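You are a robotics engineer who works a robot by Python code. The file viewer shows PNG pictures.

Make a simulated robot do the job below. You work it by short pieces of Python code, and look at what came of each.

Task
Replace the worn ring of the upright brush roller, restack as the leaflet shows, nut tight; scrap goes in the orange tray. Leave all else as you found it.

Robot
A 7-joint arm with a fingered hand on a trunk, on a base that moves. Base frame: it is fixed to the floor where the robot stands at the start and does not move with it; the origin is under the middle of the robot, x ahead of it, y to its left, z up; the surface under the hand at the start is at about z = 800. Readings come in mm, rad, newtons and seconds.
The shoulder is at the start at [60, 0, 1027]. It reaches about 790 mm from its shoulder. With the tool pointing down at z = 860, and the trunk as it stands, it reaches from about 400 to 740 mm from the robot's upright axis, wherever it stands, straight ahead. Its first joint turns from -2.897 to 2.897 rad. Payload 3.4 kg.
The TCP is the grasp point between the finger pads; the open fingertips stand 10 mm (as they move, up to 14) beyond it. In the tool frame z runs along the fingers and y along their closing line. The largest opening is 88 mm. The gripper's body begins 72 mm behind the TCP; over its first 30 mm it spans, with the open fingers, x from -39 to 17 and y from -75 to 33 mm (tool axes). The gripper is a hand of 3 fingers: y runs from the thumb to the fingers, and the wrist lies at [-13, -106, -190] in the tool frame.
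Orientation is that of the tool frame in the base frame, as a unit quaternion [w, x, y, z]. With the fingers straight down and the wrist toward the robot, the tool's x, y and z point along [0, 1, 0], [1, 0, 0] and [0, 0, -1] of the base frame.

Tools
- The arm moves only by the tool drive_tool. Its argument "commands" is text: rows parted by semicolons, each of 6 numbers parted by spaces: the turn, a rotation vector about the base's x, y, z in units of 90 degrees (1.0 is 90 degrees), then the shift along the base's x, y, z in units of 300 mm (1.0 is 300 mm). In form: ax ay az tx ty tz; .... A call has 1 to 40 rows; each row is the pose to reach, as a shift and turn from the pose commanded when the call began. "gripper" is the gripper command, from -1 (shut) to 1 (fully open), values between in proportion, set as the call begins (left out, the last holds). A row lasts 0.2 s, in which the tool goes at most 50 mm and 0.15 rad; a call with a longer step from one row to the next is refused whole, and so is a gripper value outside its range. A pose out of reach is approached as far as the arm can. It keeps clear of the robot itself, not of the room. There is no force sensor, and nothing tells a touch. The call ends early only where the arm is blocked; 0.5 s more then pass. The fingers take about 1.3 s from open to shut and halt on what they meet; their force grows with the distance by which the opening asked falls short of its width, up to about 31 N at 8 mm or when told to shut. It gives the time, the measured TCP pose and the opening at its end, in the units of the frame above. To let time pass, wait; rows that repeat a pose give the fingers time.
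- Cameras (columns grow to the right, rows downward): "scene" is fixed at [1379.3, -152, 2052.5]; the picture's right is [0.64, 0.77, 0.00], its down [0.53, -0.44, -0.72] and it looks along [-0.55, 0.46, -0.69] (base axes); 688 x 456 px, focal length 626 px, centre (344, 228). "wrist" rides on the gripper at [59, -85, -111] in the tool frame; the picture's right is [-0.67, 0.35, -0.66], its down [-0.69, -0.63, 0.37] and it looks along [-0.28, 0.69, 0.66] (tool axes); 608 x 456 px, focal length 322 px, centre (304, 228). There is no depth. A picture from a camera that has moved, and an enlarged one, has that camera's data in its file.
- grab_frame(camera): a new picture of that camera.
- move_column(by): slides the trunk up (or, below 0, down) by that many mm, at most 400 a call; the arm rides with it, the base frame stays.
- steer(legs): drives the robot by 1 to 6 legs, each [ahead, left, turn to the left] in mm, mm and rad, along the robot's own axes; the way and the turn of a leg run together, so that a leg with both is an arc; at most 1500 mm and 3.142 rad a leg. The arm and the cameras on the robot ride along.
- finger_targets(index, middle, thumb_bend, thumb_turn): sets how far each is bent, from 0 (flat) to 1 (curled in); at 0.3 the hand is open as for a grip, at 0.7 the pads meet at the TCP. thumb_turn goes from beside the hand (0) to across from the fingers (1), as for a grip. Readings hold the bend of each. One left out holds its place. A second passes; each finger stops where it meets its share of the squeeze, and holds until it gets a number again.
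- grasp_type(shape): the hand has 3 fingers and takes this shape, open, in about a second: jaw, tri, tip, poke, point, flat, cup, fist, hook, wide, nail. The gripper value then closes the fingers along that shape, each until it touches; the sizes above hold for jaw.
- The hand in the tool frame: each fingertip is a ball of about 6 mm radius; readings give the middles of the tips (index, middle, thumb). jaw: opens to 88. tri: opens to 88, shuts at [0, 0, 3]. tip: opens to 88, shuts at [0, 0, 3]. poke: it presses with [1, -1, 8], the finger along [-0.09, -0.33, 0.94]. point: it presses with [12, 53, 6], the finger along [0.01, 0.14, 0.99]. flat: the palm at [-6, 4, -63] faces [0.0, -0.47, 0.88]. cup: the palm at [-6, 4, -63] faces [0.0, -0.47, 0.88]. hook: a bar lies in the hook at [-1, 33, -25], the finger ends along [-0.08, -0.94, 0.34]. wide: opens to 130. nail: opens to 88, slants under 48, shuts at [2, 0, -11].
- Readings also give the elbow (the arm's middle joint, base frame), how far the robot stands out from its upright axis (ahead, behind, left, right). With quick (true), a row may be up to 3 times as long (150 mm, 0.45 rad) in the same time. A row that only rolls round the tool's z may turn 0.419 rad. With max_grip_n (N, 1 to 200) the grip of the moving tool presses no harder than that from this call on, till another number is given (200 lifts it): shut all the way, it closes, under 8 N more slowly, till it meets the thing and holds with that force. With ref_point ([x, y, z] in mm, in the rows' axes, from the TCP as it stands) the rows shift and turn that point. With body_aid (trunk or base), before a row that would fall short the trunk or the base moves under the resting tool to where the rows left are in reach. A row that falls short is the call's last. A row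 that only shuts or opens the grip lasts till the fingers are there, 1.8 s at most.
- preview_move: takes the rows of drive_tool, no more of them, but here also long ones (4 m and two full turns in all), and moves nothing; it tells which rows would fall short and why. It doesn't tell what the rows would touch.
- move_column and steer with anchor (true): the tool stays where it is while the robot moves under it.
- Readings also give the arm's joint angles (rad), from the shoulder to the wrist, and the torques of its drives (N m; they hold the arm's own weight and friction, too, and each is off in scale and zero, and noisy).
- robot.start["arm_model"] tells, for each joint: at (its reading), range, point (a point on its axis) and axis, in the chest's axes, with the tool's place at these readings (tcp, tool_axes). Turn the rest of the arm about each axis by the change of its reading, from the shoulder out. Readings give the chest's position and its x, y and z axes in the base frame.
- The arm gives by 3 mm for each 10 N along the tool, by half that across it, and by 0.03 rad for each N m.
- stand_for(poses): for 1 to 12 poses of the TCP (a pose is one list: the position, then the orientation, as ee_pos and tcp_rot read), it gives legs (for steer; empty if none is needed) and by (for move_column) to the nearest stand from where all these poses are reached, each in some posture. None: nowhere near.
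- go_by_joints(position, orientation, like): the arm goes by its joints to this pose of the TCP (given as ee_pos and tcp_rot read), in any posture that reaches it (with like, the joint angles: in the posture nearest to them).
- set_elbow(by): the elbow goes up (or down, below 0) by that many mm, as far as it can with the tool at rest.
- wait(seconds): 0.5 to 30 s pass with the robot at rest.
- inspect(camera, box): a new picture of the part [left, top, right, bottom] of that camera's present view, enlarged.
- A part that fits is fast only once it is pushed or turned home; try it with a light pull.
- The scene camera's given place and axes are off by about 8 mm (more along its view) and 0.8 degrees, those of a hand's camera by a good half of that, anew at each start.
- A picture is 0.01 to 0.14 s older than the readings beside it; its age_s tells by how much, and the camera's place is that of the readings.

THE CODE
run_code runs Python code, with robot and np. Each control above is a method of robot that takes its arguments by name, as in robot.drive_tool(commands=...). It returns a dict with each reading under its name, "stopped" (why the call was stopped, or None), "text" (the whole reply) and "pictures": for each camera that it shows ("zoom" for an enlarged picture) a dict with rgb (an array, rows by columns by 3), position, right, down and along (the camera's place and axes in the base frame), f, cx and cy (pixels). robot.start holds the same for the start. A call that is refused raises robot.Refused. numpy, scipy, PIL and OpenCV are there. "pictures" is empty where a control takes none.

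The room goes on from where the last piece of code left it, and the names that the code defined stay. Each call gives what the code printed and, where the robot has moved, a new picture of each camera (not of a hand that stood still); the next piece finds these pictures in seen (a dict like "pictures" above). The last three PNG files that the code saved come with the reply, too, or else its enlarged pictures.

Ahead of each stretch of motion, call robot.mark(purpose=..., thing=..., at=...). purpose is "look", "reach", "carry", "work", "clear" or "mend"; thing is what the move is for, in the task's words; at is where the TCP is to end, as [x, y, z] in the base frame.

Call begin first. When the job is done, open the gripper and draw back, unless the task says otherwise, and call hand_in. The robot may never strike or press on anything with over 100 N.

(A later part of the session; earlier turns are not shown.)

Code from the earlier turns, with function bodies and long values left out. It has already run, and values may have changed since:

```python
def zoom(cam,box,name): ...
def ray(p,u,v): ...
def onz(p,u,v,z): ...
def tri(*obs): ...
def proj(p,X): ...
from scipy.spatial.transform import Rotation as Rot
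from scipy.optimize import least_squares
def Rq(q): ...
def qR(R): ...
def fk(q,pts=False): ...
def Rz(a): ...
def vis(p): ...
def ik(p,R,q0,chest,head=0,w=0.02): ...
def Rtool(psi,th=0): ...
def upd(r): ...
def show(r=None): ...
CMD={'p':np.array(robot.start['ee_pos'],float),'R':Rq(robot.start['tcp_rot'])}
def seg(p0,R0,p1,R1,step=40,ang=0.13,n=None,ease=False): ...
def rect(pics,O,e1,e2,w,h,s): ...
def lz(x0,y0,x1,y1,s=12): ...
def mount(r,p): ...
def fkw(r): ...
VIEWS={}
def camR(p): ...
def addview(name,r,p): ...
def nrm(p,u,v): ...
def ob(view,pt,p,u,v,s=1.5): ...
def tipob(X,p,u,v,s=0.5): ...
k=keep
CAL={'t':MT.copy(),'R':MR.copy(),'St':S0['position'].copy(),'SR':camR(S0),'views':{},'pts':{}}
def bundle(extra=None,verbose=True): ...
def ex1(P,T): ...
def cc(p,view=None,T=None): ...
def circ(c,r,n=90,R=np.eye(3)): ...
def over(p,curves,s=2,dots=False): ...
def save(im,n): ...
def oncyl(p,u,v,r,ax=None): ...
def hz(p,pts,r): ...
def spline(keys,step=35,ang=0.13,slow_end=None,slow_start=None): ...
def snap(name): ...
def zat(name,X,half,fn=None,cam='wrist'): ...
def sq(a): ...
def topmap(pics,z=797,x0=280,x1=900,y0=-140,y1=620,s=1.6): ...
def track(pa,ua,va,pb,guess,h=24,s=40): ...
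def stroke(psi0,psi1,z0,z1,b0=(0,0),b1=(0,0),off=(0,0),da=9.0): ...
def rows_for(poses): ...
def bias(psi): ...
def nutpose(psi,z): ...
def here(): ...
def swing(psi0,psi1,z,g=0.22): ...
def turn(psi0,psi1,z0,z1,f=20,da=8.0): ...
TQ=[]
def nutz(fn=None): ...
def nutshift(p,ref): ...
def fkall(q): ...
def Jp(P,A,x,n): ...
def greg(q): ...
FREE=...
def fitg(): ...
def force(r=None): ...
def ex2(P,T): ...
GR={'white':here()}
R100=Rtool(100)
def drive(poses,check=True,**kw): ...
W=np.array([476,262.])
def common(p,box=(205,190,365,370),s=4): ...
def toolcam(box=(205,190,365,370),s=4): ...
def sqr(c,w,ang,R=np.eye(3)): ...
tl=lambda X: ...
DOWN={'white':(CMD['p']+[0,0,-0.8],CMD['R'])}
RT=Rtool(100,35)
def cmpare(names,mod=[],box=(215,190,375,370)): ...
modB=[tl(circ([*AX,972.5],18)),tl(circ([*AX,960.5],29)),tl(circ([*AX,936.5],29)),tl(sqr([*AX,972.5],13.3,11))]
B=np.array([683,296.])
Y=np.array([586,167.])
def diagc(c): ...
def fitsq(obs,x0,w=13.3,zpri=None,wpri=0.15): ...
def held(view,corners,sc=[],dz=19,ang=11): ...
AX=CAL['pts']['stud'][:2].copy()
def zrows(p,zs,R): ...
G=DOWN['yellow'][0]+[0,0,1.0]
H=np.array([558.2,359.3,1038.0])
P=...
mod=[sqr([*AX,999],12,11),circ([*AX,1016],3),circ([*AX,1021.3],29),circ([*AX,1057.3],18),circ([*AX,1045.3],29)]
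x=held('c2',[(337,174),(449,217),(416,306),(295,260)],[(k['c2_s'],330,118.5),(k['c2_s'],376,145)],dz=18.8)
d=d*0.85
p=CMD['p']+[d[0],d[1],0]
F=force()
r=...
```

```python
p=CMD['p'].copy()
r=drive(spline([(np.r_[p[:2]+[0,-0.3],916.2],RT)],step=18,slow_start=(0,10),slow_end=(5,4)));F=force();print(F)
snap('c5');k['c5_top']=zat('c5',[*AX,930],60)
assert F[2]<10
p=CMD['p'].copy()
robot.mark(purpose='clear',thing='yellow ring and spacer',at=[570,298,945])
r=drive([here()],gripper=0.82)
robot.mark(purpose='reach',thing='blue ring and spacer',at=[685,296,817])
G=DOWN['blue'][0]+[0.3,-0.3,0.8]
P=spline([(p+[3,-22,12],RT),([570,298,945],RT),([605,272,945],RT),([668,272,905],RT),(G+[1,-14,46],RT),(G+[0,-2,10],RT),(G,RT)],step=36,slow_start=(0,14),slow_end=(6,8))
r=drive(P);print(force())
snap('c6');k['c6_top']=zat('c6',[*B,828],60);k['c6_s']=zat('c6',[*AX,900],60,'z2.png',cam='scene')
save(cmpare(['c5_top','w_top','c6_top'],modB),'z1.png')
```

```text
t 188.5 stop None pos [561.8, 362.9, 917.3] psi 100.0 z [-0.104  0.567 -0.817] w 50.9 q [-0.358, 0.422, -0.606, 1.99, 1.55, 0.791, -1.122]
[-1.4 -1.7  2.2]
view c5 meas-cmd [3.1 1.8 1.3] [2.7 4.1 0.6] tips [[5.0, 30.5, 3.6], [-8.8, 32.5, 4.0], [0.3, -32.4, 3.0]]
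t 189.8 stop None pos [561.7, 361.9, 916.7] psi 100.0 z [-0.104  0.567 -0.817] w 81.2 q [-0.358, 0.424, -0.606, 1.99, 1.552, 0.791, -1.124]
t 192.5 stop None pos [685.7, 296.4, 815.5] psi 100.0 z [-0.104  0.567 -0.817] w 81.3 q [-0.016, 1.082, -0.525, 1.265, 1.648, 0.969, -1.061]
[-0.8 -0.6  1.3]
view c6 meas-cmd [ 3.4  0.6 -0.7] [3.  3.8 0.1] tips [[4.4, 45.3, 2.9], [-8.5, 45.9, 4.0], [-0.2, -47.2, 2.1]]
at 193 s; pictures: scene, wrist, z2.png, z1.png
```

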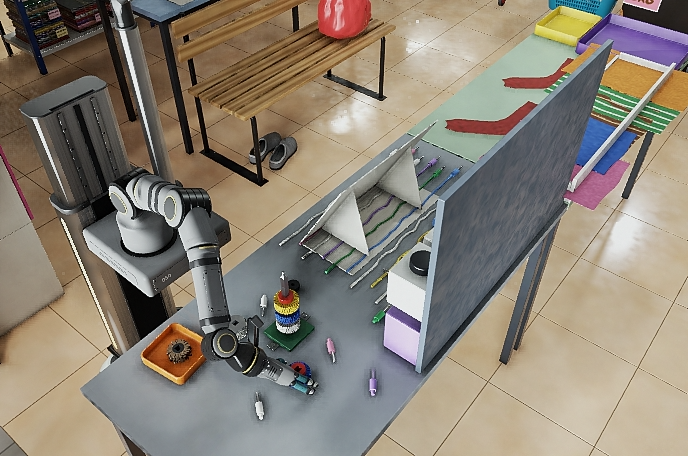

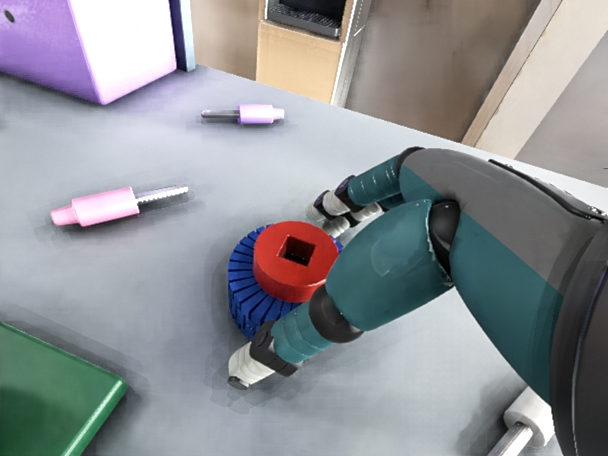

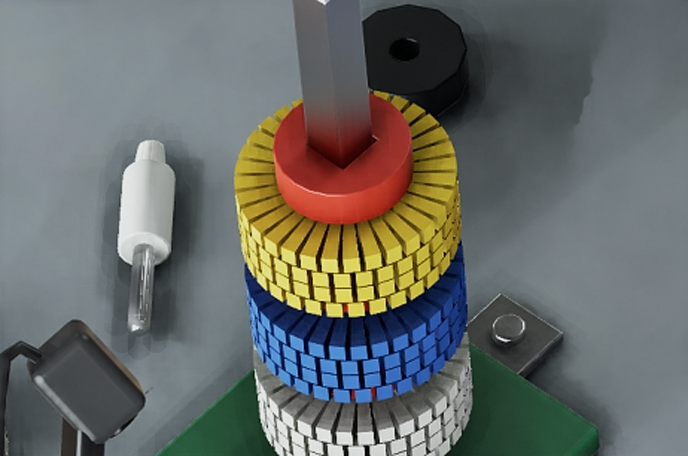

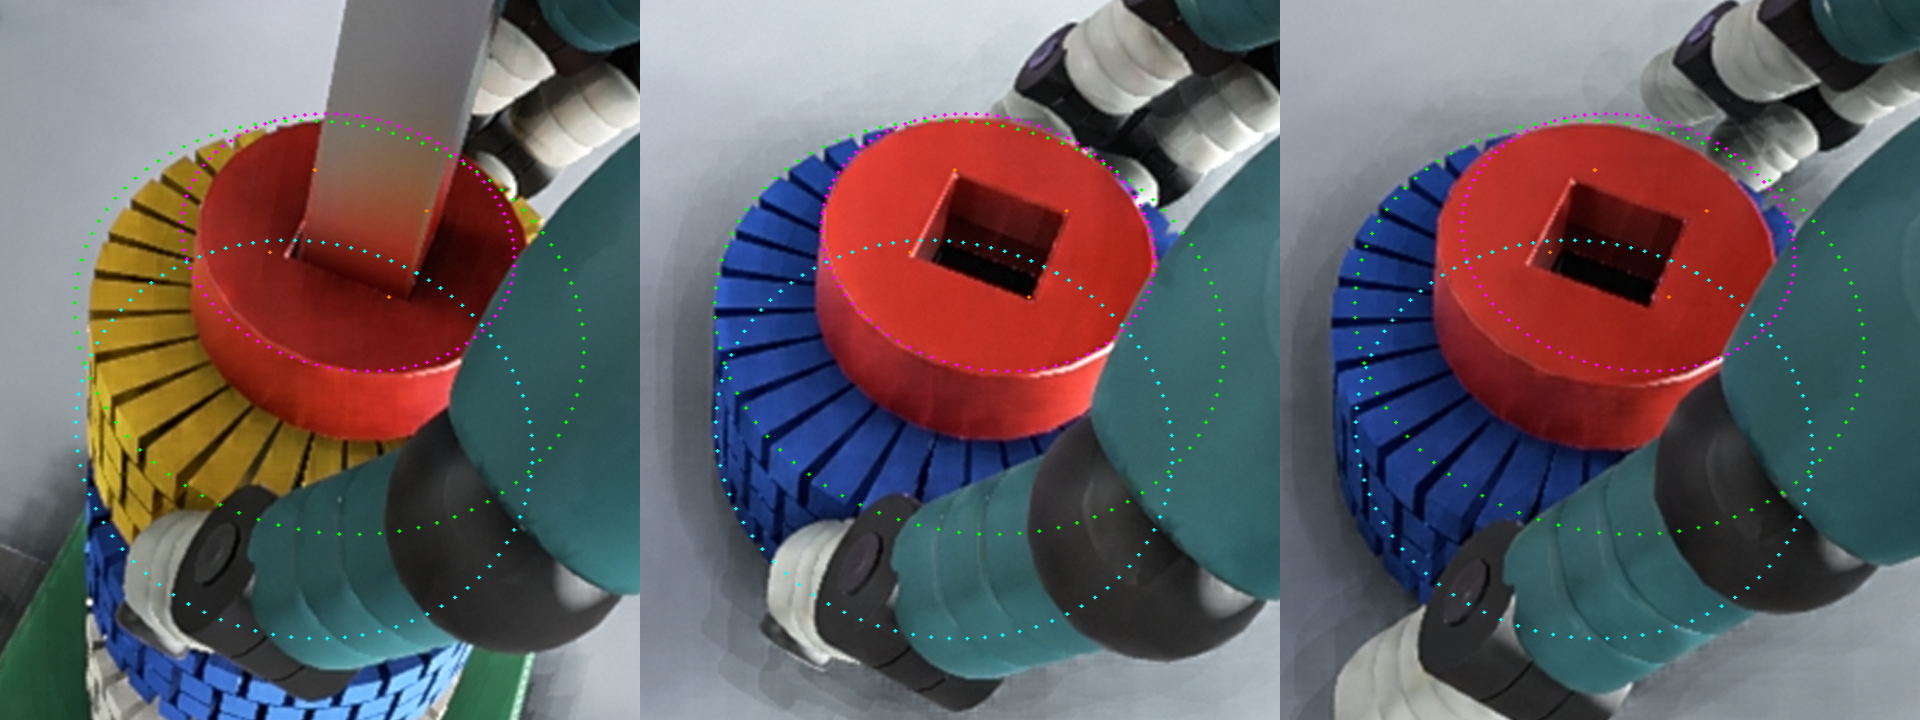

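```python
r=drive([(CMD['p']+[-1.8,1.2,0.4],RT)],check=False)
robot.mark(purpose='carry',thing='blue ring and spacer',at=[561,360,954])
r=drive([here()],gripper=-1,max_grip_n=12);assert 45<r['grip_width']<58
p=CMD['p'].copy()
H=np.array([559.0,359.8,1038.0])
P=spline([(p+[0,0,90],RT),([668,303,1000],RT),([628,326,1046],RT),([H[0]+6,H[1]-3,1046],RT),(H,RT)],step=34,slow_start=(4,8),slow_end=(4,7))
r=drive(P);FREE.append(TQ[-1][:2]);print(len(P),force())
snap('c7');k['c7_top']=zat('c7',[*AX,1045],60);k['c7_s']=zat('c7',[*AX,1030],50,cam='scene')
save(cmpare(['b5_top','c7_top'],modB),'z1.png')
save(over(k['c7_s'],mod,dots=True),'z2.png')
```

```text
t 193.2 stop None pos [684.3, 297.4, 815.0] psi 100.0 z [-0.104  0.567 -0.817] w 80.3 q [-0.021, 1.073, -0.524, 1.283, 1.649, 0.967, -1.07]
t 194.8 stop None pos [684.4, 297.5, 815.2] psi 100.0 z [-0.104  0.567 -0.817] w 57.1 q [-0.021, 1.073, -0.524, 1.283, 1.648, 0.967, -1.07]
t 198.2 stop None pos [559.4, 360.8, 1038.5] psi 100.0 z [-0.102  0.569 -0.816] w 51.2 q [-0.49, 0.178, -0.737, 1.852, 1.096, 0.84, -0.637]
14 [ 0.3 -0.1 -0.9]
view c7 meas-cmd [1.2 0.4 0.5] [ 3.7  3.1 -0.6] tips [[5.1, 30.4, 3.3], [-8.1, 30.7, 2.6], [-0.5, -34.0, 3.3]]
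at 198 s; pictures: scene, wrist, z1.png, z2.png
```

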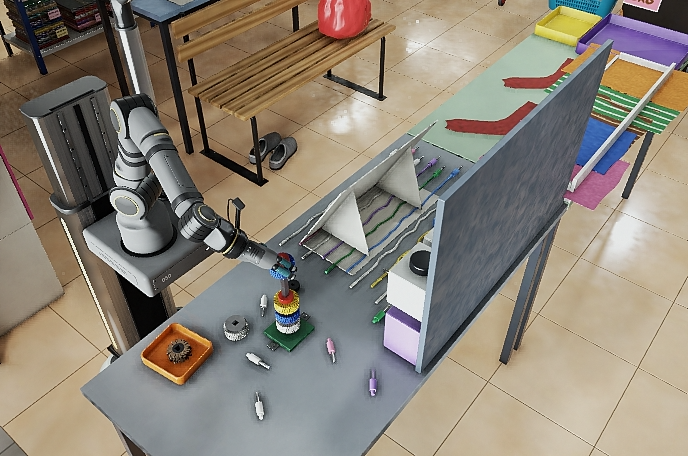

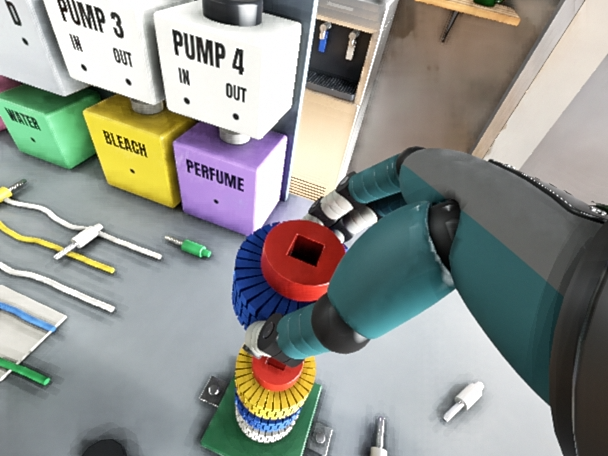

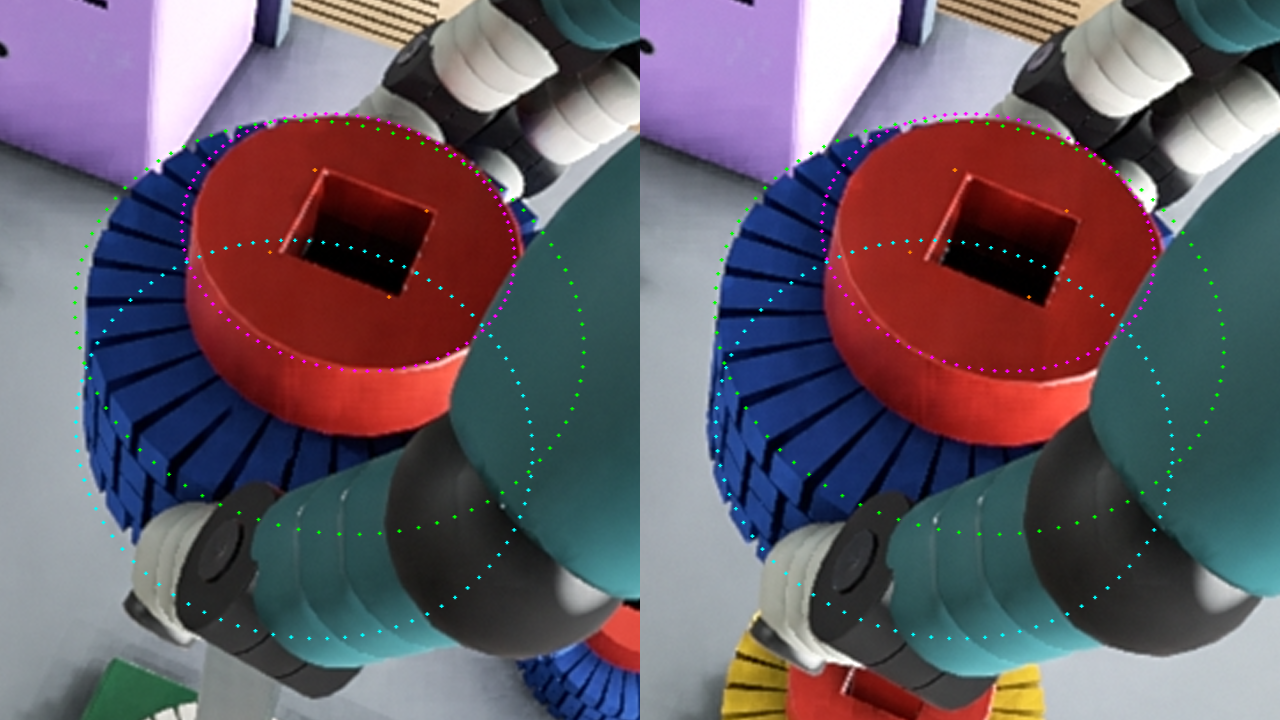

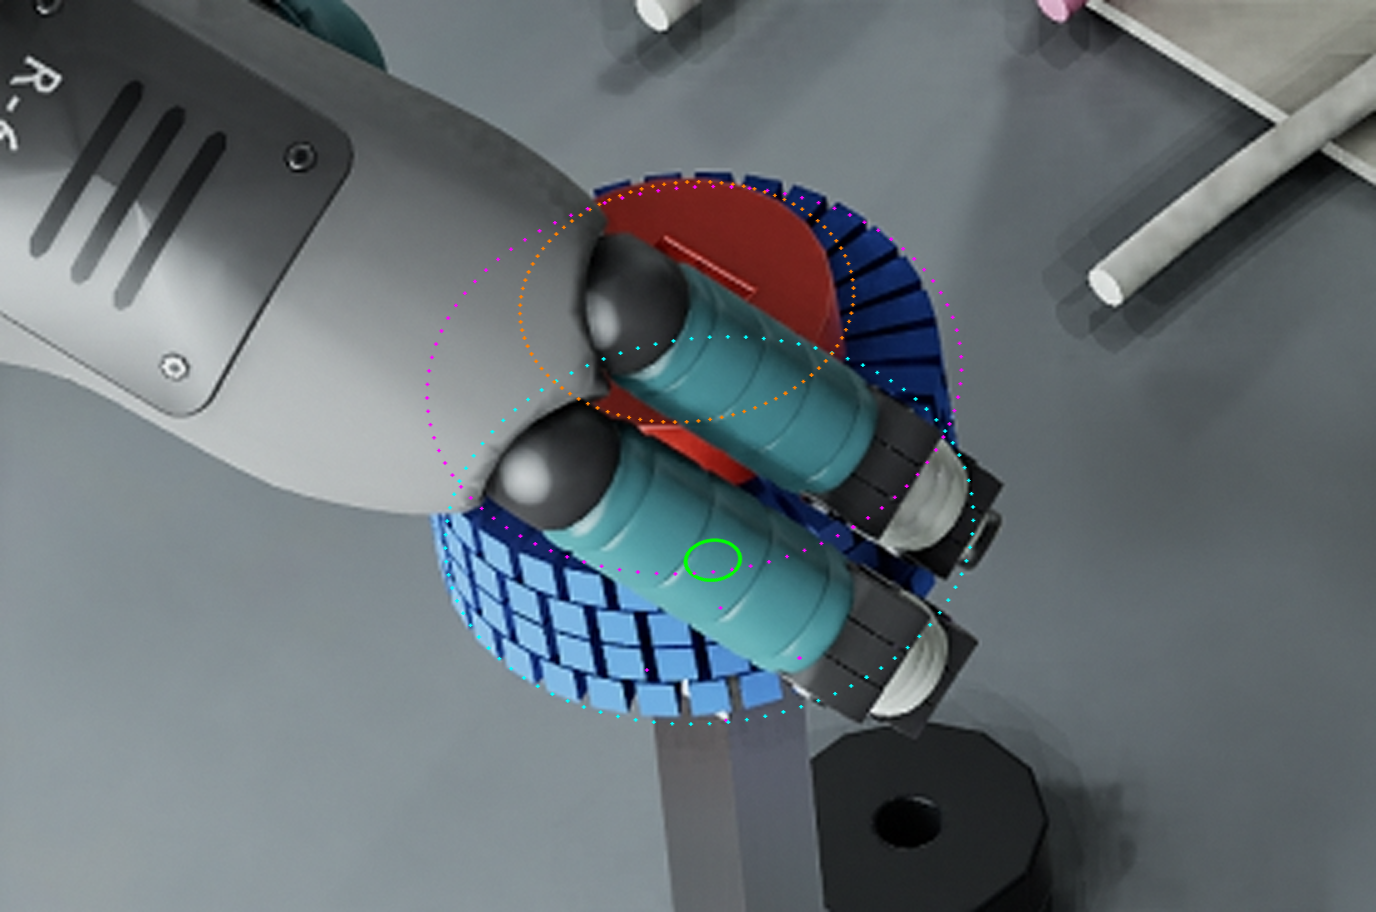

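```python
def fit6(view,wobs,sobs,sp,x0,box=(215,190,375,370)):
    "obs: (kind,z,r,u,v): kind c = point on a circle, s = corner of the bore; z from the ring's underside"
    t,R=CAL['views'].get(view,VIEWS[view]);c=cc(toolcam(box),T=(t,R))
    allo=[(c,)+o for o in wobs]+[(sp,)+o for o in sobs]
    def pr(p,X):
        d=X-p['position'];z=d@p['along'];return np.c_[p['cx']+p['f']*(d@p['right'])/z,p['cy']+p['f']*(d@p['down'])/z],z
    def f(x):
        Rr=Rot.from_rotvec(np.radians([x[3],x[4],0])).as_matrix();res=[]
        for p,kind,z,rr,u,v in allo:
            cen=x[:3]+Rr@[0,0,z]+(x[6:9] if p is c else 0)
            if kind=='s':
                uv,zz=pr(p,sqr(cen,rr,x[5],Rr)[:4]);j=np.argmin(np.linalg.norm(uv-[u,v],axis=1));res+=list((uv[j]-[u,v])*zz[j]/p['f']/0.2)
            else:
                uv,zz=pr(p,circ(cen,rr,720,Rr));j=min(719,np.argmin(np.linalg.norm(uv-[u,v],axis=1)));tg=uv[j+1]-uv[j];tg/=np.linalg.norm(tg)
                e=uv[j]-[u,v];res.append((e[0]*tg[1]-e[1]*tg[0])*zz[j]/p['f']/0.3)
        return np.r_[res,x[6:9]/0.7]
    s=least_squares(f,np.r_[x0,0,0,0],loss='soft_l1',diff_step=None);x=s.x
    print('underside',x[:3].round(2),'off',(x[:2]-AX).round(2),'lean about x,y',x[3:5].round(2),'angle',x[5].round(1),'viewerr',x[6:9].round(1),'rms',np.sqrt(np.mean(s.fun**2)).round(2))
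    return x
wo=[('s',36,13.3,328,173),('s',36,13.3,440,218),('s',36,13.3,407,307),('s',36,13.3,284,261),('c',36,18,197,225),('c',36,18,400,381),('c',36,18,330,120),
    ('c',24,18,260,410),('c',24,18,380,445),('c',24,29,84,285),('c',24,29,150,170),('c',24,29,220,134),('c',0,29,70,445),('c',0,29,90,515)]
so=[('s',36,13.3,332.5,118.5),('s',36,13.3,378,145),('c',24,29,357.5,86),('c',24,29,430,108),('c',24,29,469,160),('c',0,29,240,321.5),('c',0,29,272.5,345),('c',0,29,330,358),('c',0,29,382.5,353.5)]
x=fit6('c7',wo,so,k['c7_s'],[561,359,1021,0,0,11])
wo5=[('s',36,13.3,326,170),('s',36,13.3,436,210),('s',36,13.3,403,297),('s',36,13.3,281,253),('c',24,29,90,265),('c',24,29,160,165),('c',0,29,86,440),('c',0,29,100,495)]
so5=[('s',36,13.3,342,127),('s',36,13.3,387,153),('c',24,29,440,123),('c',24,29,478,170),('c',0,29,245,332),('c',0,29,284,358),('c',0,29,335,369),('c',0,29,387,364)]
x5=fit6('b5',wo5,so5,k['b5_s'],[563,359,1021,0,0,11])
```

```text
underside [ 559.6   360.36 1021.43] off [-2.48  0.27] lean about x,y [2.79 1.94] angle 12.4 viewerr [-0.4 -0.1  0.5] rms 0.72
underside [ 563.79  358.88 1021.25] off [ 1.71 -1.2 ] lean about x,y [-0.03 -0.04] angle 11.7 viewerr [-0.1  0.3  0.3] rms 0.38
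at 198 s; pictures: none, as the robot has not moved
```

```python
def level(view,x,ang=11.6,gain=0.95):
    t,_=VIEWS[view];dR=Rz(ang-x[5])@Rot.from_rotvec(-gain*np.radians([x[3],x[4],0])).as_matrix()
    return CMD['p']+np.r_[AX-x[:2],0]+(dR-np.eye(3))@(t-x[:3]),dR@CMD['R']
p,RB=level('c7',x);print(p-CMD['p'])
robot.mark(purpose='work',thing='blue ring and spacer',at=[561,361,954])
r=drive(zrows(p,[1037,1032,1025,1019,1015,1011],RB));F=force();print(F)
snap('c8');k['c8_top']=zat('c8',[*AX,1020],60)
if F[2]<4:
    r=drive(zrows(p,[1004,997,992,987,980],RB));print(force())
    snap('c9');k['c9_top']=zat('c9',[*AX,990],60)
    save(cmpare(['c8_top','c9_top'],modB),'z1.png')
else: save(cmpare(['c7_top','c8_top'],modB),'z1.png')
```

```text
[ 1.939  0.516 -0.001]
t 200.0 stop None pos [562.2, 361.6, 1011.9] psi 99.4 z [-0.072  0.531 -0.844] w 51.2 q [-0.489, 0.197, -0.71, 1.906, 1.148, 0.75, -0.73]
[-0.6 -0.8  0.1]
view c8 meas-cmd [2.2 0.6 0.9] [4.7 5.6 3.2] tips [[5.1, 30.4, 3.3], [-9.5, 29.9, 3.4], [-0.5, -34.0, 3.3]]
t 201.6 stop None pos [563.0, 360.8, 980.8] psi 99.4 z [-0.072  0.531 -0.844] w 50.3 q [-0.504, 0.267, -0.737, 1.951, 1.297, 0.744, -0.876]
[-1.7 -1.   0.9]
view c9 meas-cmd [2.9 0.6 0.5] [4.5 5.7 2.2] tips [[5.1, 30.4, 3.3], [-8.3, 31.6, 3.5], [-0.4, -33.9, 2.2]]
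at 202 s; pictures: scene, wrist, z1.png
```

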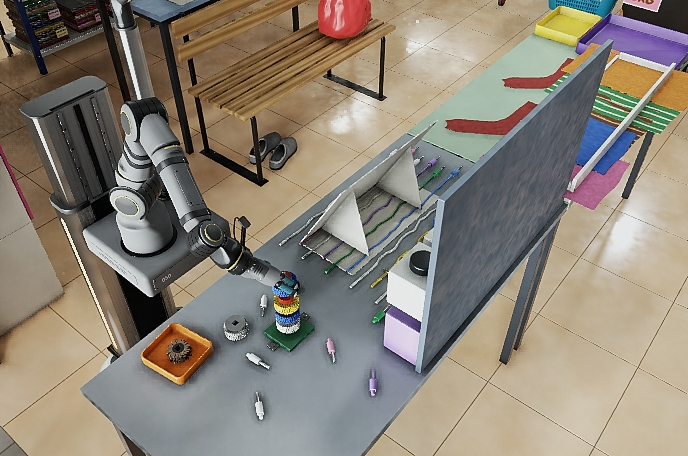

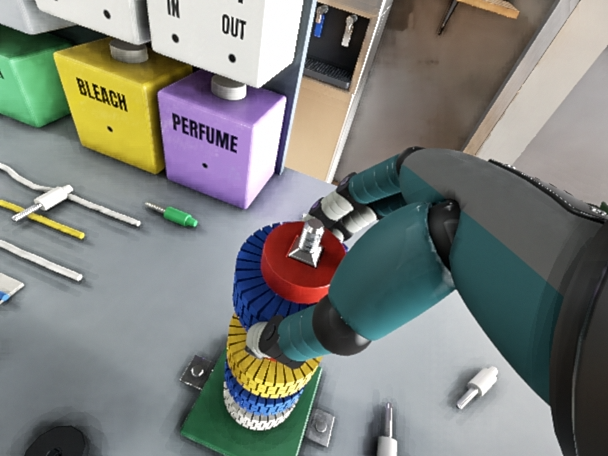

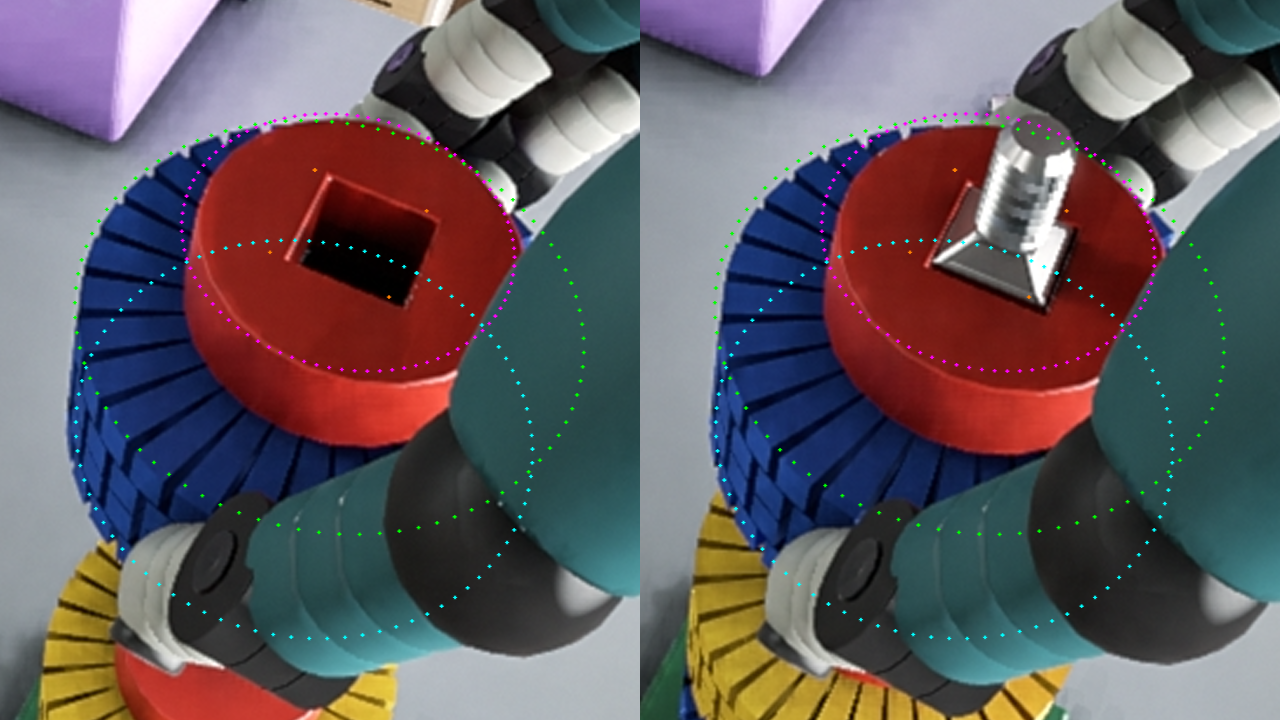

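```python
p=CMD['p'].copy()
r=drive(spline([(np.r_[p[:2]+[-0.5,-0.2],952.0],RB)],step=14,slow_start=(0,10),slow_end=(5,4)));F=force();print(F)
assert F[2]<10
p=CMD['p'].copy()
robot.mark(purpose='clear',thing='blue ring and spacer',at=[568,305,980])
r=drive([here()],gripper=0.82)
robot.mark(purpose='reach',thing='white ring and washer',at=[477,262,814])
G=DOWN['white'][0]+[0,0,0.3]
P=spline([(p+[3,-22,12],RB),([566,305,978],RB),([540,272,955],Rtool(100,23)),([492,262,895],Rtool(100,7)),(G+[0,0,45],R100),(G,R100)],step=36,slow_start=(0,14),slow_end=(6,8))
r=drive(P);print(force())
snap('d1');k['d1_top']=zat('d1',[*W,825],60);k['d1_s']=zat('d1',[*AX,940],90,'z2.png',cam='scene')
save(cmpare(['o_top','r_top','d1_top'],[]),'z1.png')
```

```text
t 202.7 stop None pos [561.7, 361.0, 954.2] psi 99.4 z [-0.072  0.531 -0.844] w 50.9 q [-0.468, 0.319, -0.7, 1.986, 1.41, 0.737, -0.997]
[ 0.7 -0.2  1.6]
t 204.1 stop None pos [561.5, 361.0, 953.8] psi 99.4 z [-0.072  0.531 -0.844] w 80.2 q [-0.468, 0.319, -0.7, 1.988, 1.412, 0.735, -0.998]
t 206.6 stop None pos [478.7, 261.8, 812.5] psi 100.0 z [-0.007  0.004 -1.   ] w 80.2 q [-0.574, 0.37, -0.752, 2.424, 2.206, 0.363, -2.197]
[-0.8 -0.3  3.2]
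view d1 meas-cmd [ 2.9 -0.1  0. ] [ 4.5  7.1 -0.8] tips [[4.9, 45.6, 4.2], [-9.1, 46.5, 2.9], [0.7, -46.6, 2.1]]
at 207 s; pictures: scene, wrist, z2.png, z1.png
```

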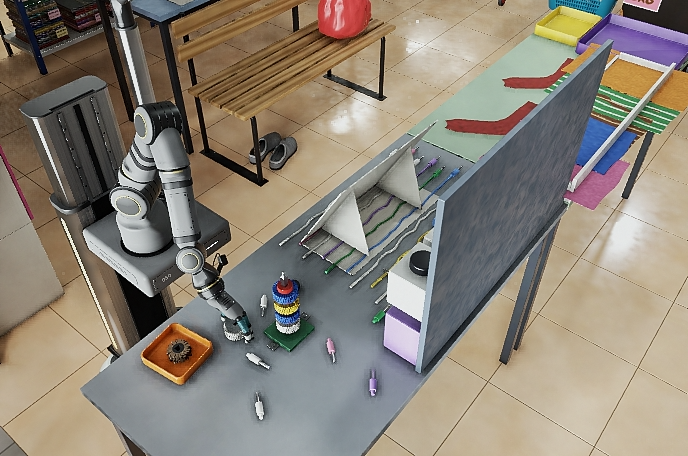

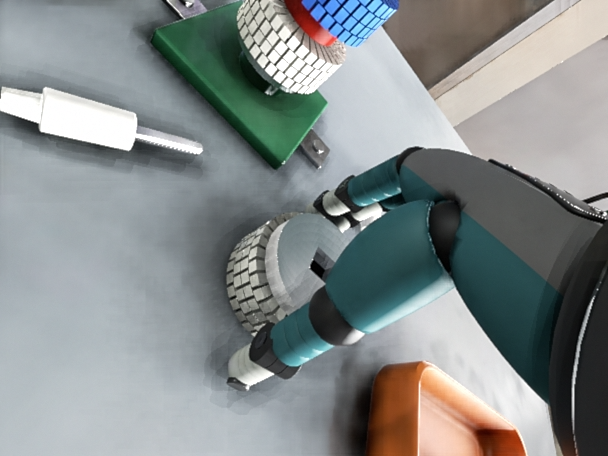

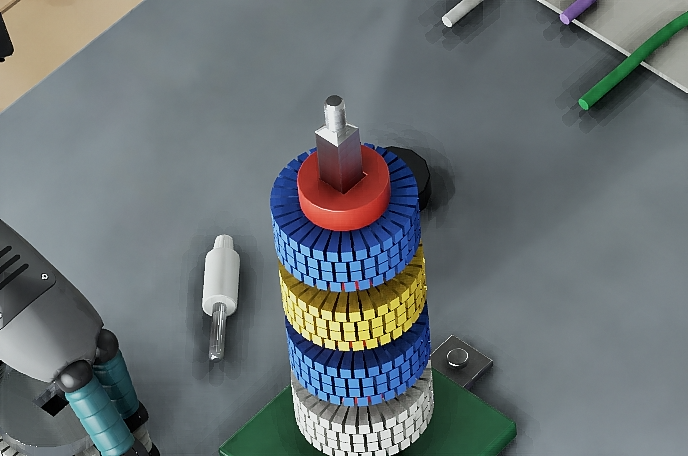

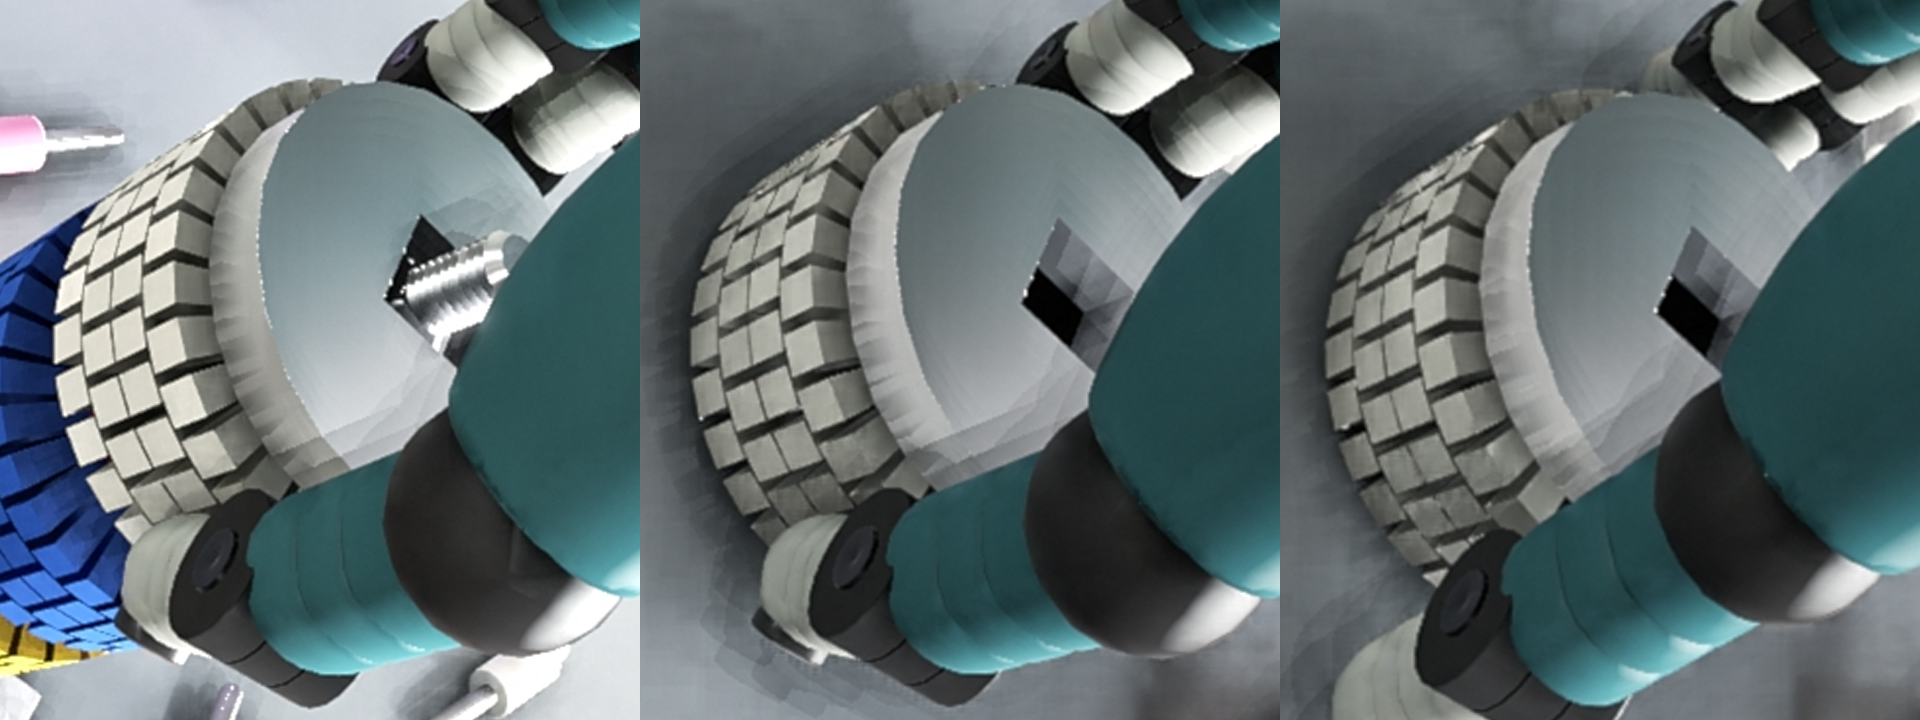

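```python
robot.mark(purpose='carry',thing='white ring and washer',at=[562,360,986])
r=drive([here()]*2,gripper=-1,max_grip_n=12);assert 45<r['grip_width']<58
p=CMD['p'].copy()
H=np.r_[GR['white'][0][:2]+[0.4,0],1034.0]
P=spline([(p+[2,2,90],R100),([492,292,1000],R100),([525,330,1042],R100),([H[0]-5,H[1]-4,1042],R100),(H,R100)],step=34,slow_start=(4,8),slow_end=(4,7))
r=drive(P);FREE.append(TQ[-1][:2]);print(len(P),force())
snap('d2');k['d2_top']=zat('d2',[*AX,1035],60);k['d2_s']=zat('d2',[*AX,1030],50,cam='scene')
save(cmpare(['p_top','d2_top'],[]),'z1.png')
modw=[sqr([*AX,999],12,11),circ([*AX,1022],29),circ([*AX,1054],25),sqr([*AX,1054],13,11)]
save(over(k['d2_s'],modw,dots=True),'z2.png')
```

```text
t 208.4 stop None pos [478.7, 261.7, 812.6] psi 100.0 z [-0.007  0.004 -1.   ] w 54.6 q [-0.574, 0.37, -0.752, 2.424, 2.204, 0.363, -2.197]
t 211.9 stop None pos [561.7, 361.8, 1035.8] psi 100.1 z [-0.007  0.004 -1.   ] w 51.5 q [-0.391, 0.096, -0.304, 1.777, -0.04, 0.637, 0.124]
13 [-0.8 -0.2 -0.3]
view d2 meas-cmd [1.4 0.8 1.4] [4.  7.5 0.4] tips [[5.3, 32.2, 2.7], [-9.3, 32.8, 3.4], [0.5, -32.1, 2.9]]
at 212 s; pictures: scene, wrist, z1.png, z2.png
```

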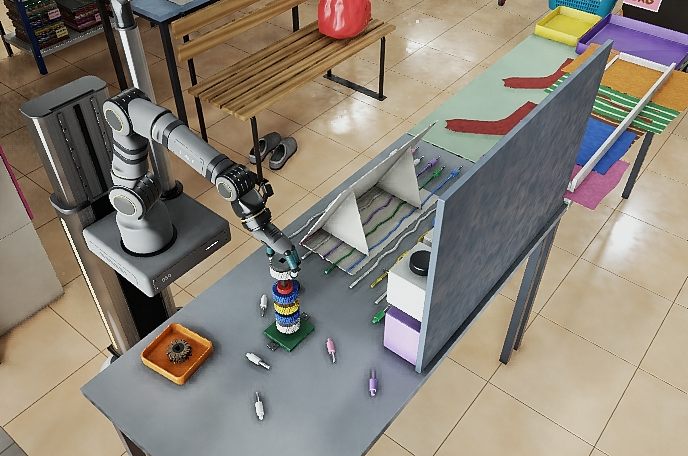

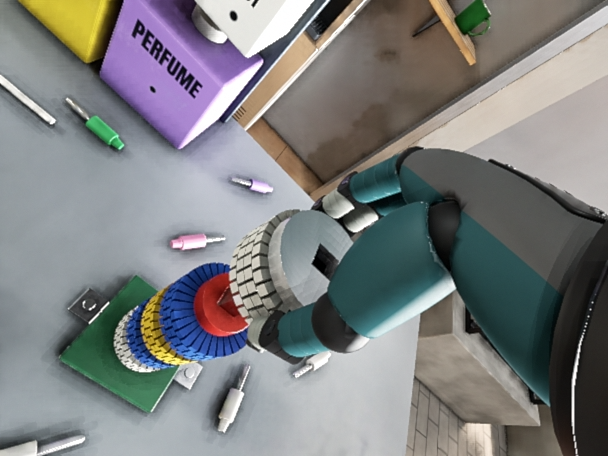

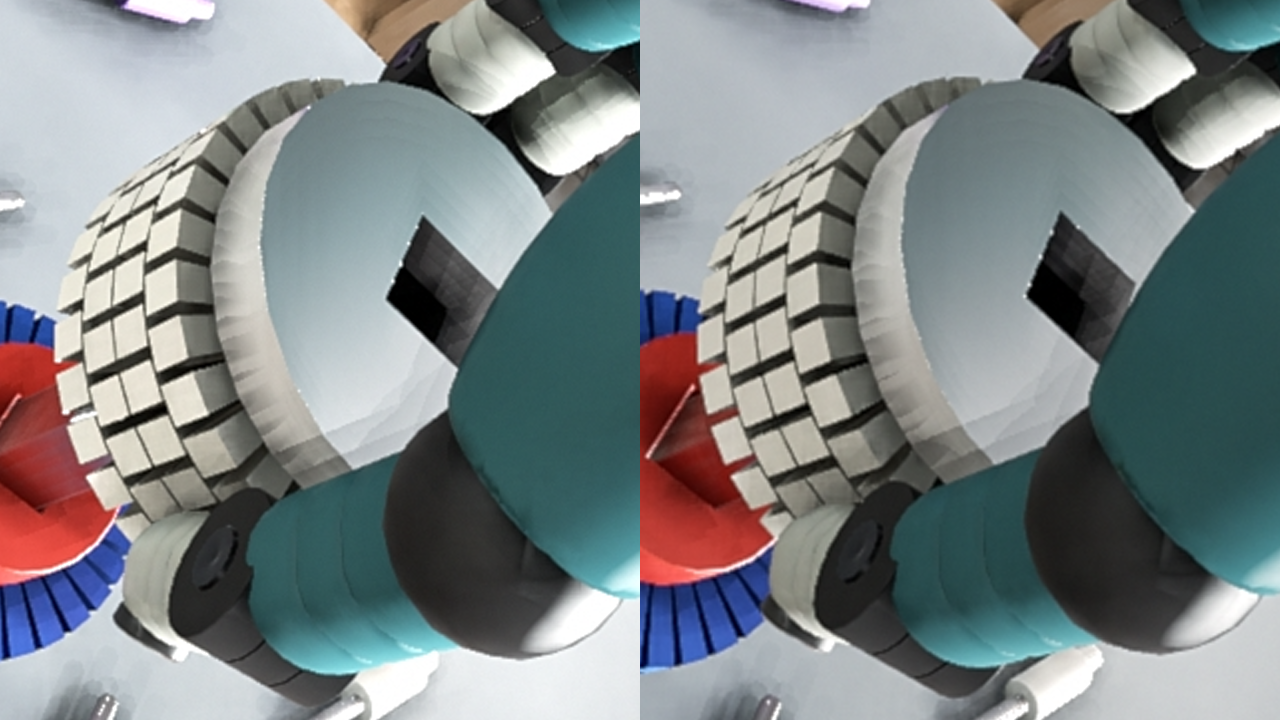

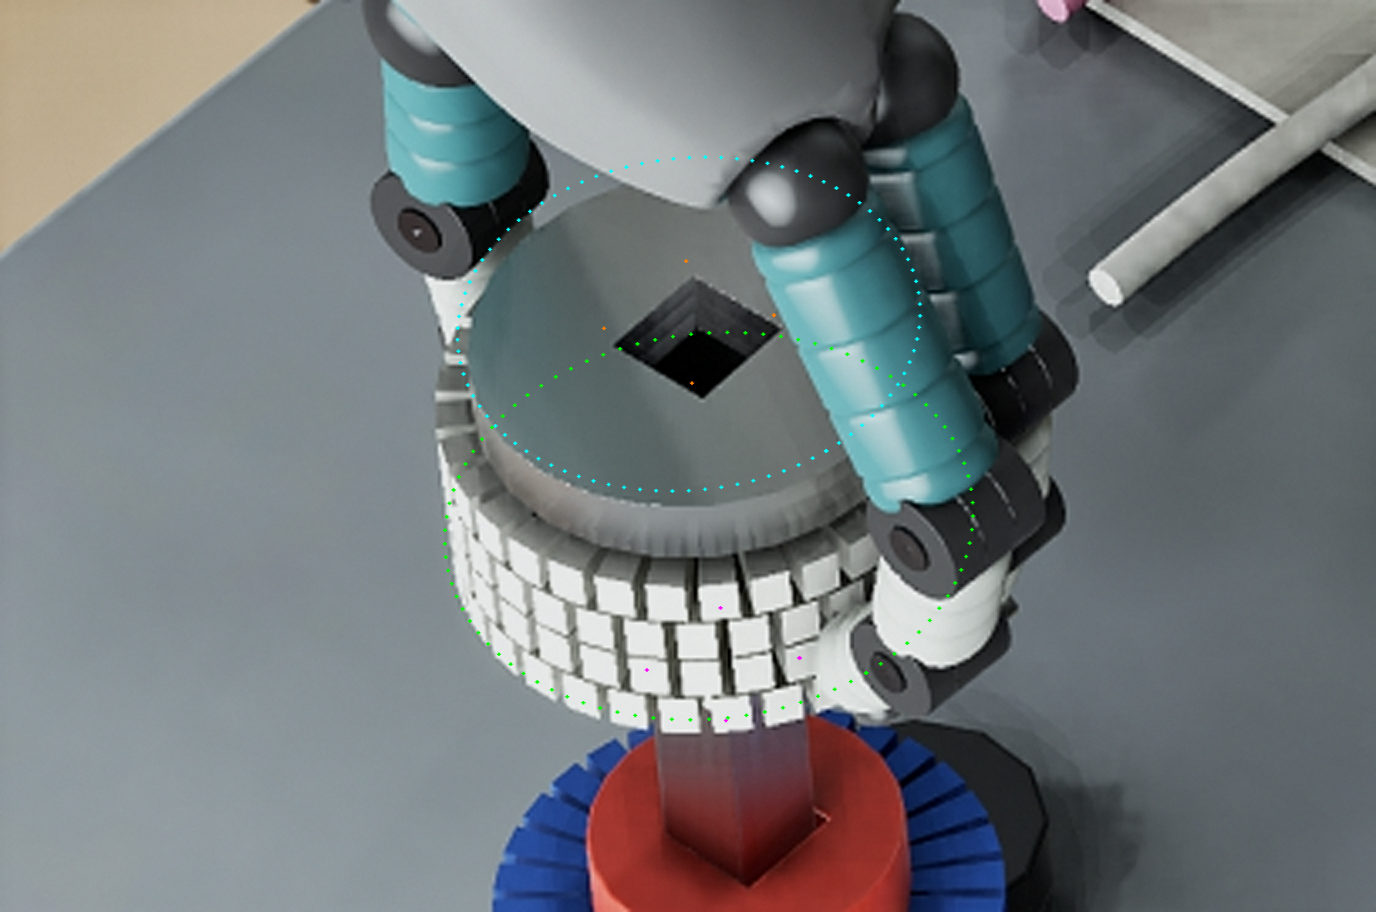

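```python
t,R=VIEWS['d2'];c=cc(toolcam((215,190,375,370)),T=(t,R))
ow=[(c,421,211),(c,386,296),(c,497,284)];os_=[(k['d2_s'],u/2,v/2) for u,v in [(613,345),(695,277),(781,328),(702,399)]]
x=fitsq(ow+os_,[562,361,1053,11],w=12.8,wpri=0.5);print(x,x[0][:2]-AX)
d=(AX-x[0][:2])*0.85;assert np.linalg.norm(d)<3
robot.mark(purpose='work',thing='white ring and washer',at=[562,360,986])
p=CMD['p']+[d[0],d[1],0]
r=drive(zrows(p,[1032,1026,1020,1015,1011,1006],R100));F=force();print(F)
if F[2]<4:
    r=drive(zrows(p,[999,992,987,984.5,983.3],R100));print(force())
snap('d3');k['d3_top']=zat('d3',[*AX,995],50);k['d3_s']=zat('d3',[*AX,1000],60,'z2.png',cam='scene')
save(cmpare(['o_top','d3_top'],[]),'z1.png');save(np.hstack([k['o_s']['rgb'],k['d3_s']['rgb']]),'z2.png')
```

```text
(array([ 563.91,  360.04, 1053.17,   12.04,   12.97]), 0.15) [ 1.828 -0.044]
t 213.5 stop None pos [560.2, 362.1, 1007.3] psi 100.0 z [-0.006  0.005 -1.   ] w 50.8 q [-0.387, 0.115, -0.3, 1.845, -0.04, 0.55, 0.129]
[-1.2 -0.5  0.6]
t 214.7 stop None pos [561.5, 359.0, 986.4] psi 100.0 z [-0.003  0.005 -1.   ] w 50.9 q [-0.382, 0.14, -0.297, 1.888, -0.031, 0.48, 0.127]
[ 0.9 -0.8  2.4]
view d3 meas-cmd [ 2.4 -0.2  2.6] [ 5.3  3.5 -1. ] tips [[5.3, 32.2, 2.7], [-9.3, 32.8, 3.4], [-0.6, -31.9, 2.7]]
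at 215 s; pictures: scene, wrist, z1.png, z2.png
```

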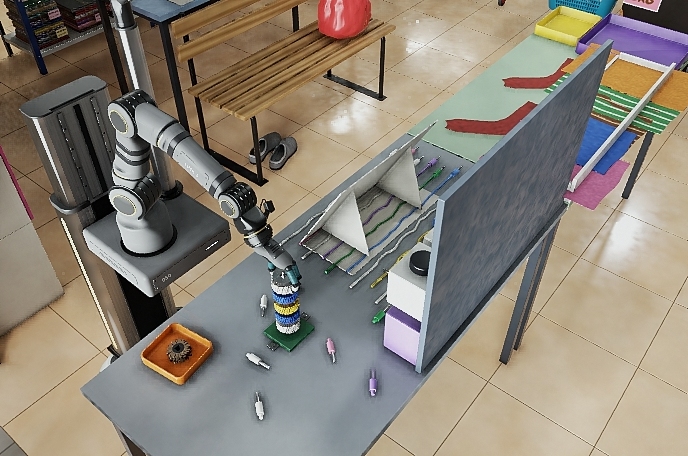

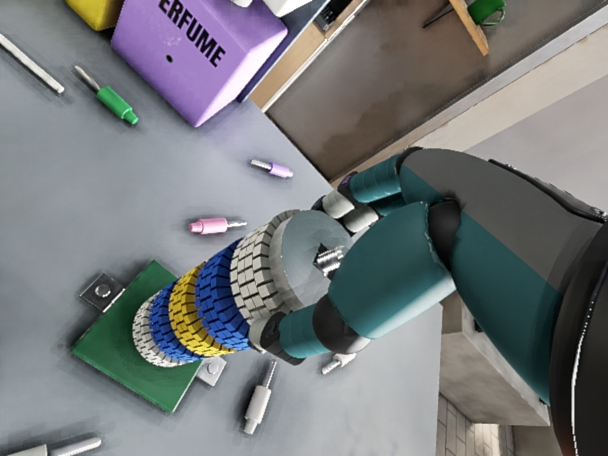

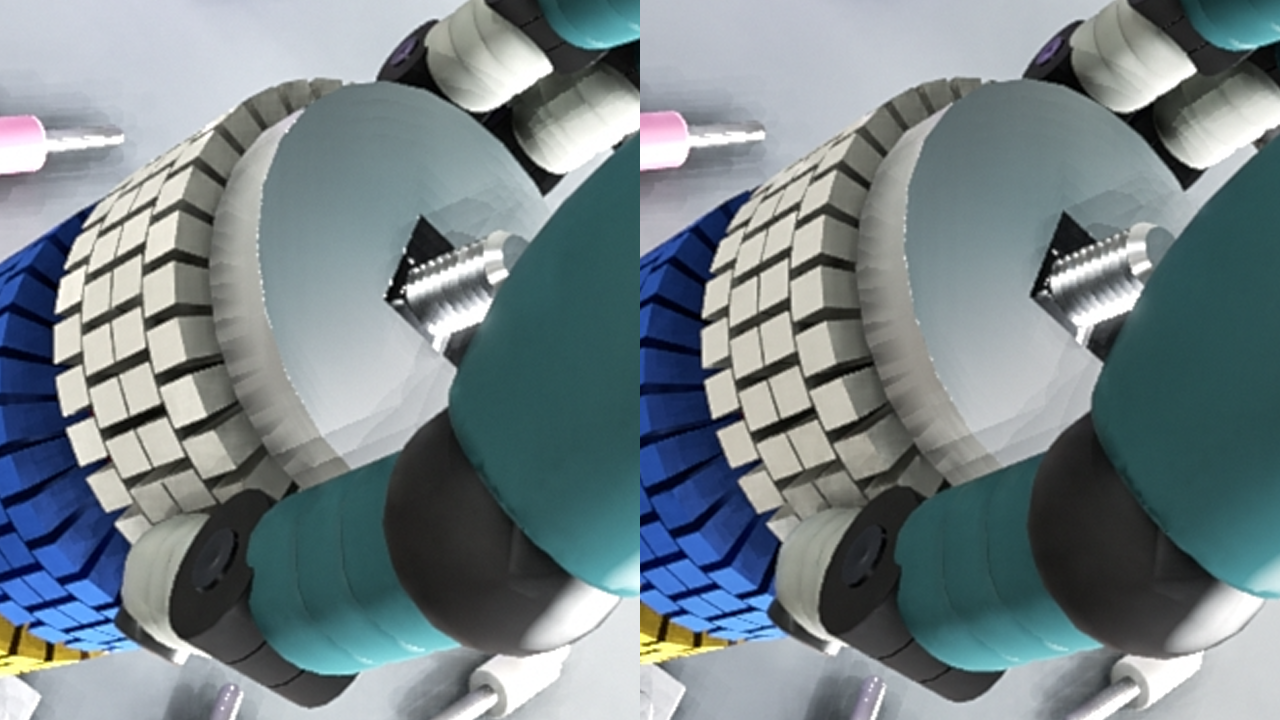

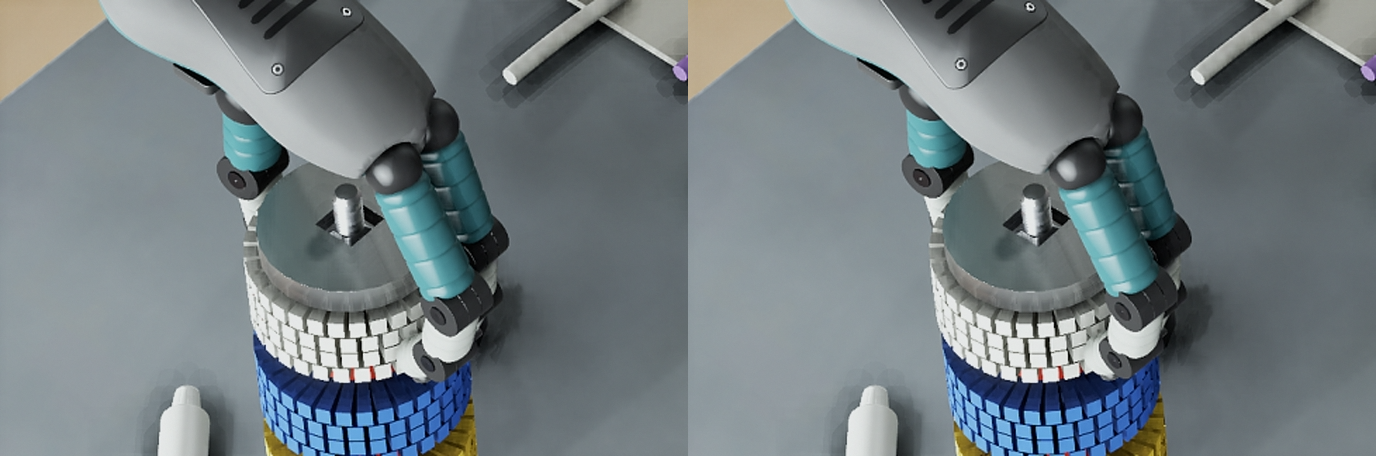

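```python
ob('S','nutT',k['b5_s'],453.5,411,2);ob('y','nutT',k['y'],34,430,0.7)
ob('y','sL',k['y_top'],160,366,2);ob('y','dot',k['y_top'],169,50,2);ob('y','tL1',k['y_top'],130,381,2)
bundle(ex2,False);print(CAL['pts']['nutT'],CAL['pts']['stud'],CAL['pts']['nut'],CAL['pts']['tL1'],CAL['t'])
p=CMD['p'].copy()
robot.mark(purpose='clear',thing='white ring and washer',at=[561,360,1045])
r=drive([here(),(p+[0,0,14],R100),(p+[0,0,40],R100),(p+[-8,5,60],Rtool(103))],gripper=0.82)
robot.mark(purpose='reach',thing='nut',at=[456,452,812])
NT=CAL['pts']['nutT'];R160=Rtool(160)
G=np.r_[NT[:2]-[1.2,-0.2]+R160[:2,0]*1.5+R160[:2,1]*0.5,812.0]
P=spline([([495,415,1035],Rtool(125)),([460,448,930],Rtool(148)),([*G[:2],850],R160),(G,R160)],step=42,slow_end=(6,8))
r=drive(P,gripper=0.25);print(force())
snap('d4');k['d4_top']=zat('d4',NT,38,'z1.png');k['d4_s']=zat('h',[561.6,360.3,1015],45,'z2.png',cam='scene')
save(cmpare(['l_top','d4_top'],[]),'z1.png')
```

```text
[455.787 451.51  814.428] [ 562.054  360.103 1016.142] [ 561.919  360.148 1022.49 ] [537.484 423.091 802.138] [  56.638  -90.393 -110.278]
t 217.0 stop None pos [552.6, 365.2, 1044.4] psi 103.1 z [-0.005  0.004 -1.   ] w 80.6 q [-0.38, 0.063, -0.281, 1.785, -0.016, 0.654, 0.065]
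t 219.7 stop None pos [453.2, 453.1, 811.4] psi 160.0 z [-0.003 -0.004 -1.   ] w 56.0 q [-0.22, 0.461, -0.031, 2.11, 1.36, 0.496, -2.068]
[0.3 0.1 1.5]
view d4 meas-cmd [ 0.8  1.6 -0.6] [-3.3  3.1 -0.9] tips [[4.9, 33.3, 4.5], [-9.4, 33.6, 4.7], [-0.1, -32.9, 3.0]]
at 220 s; pictures: scene, wrist, z2.png, z1.png
```

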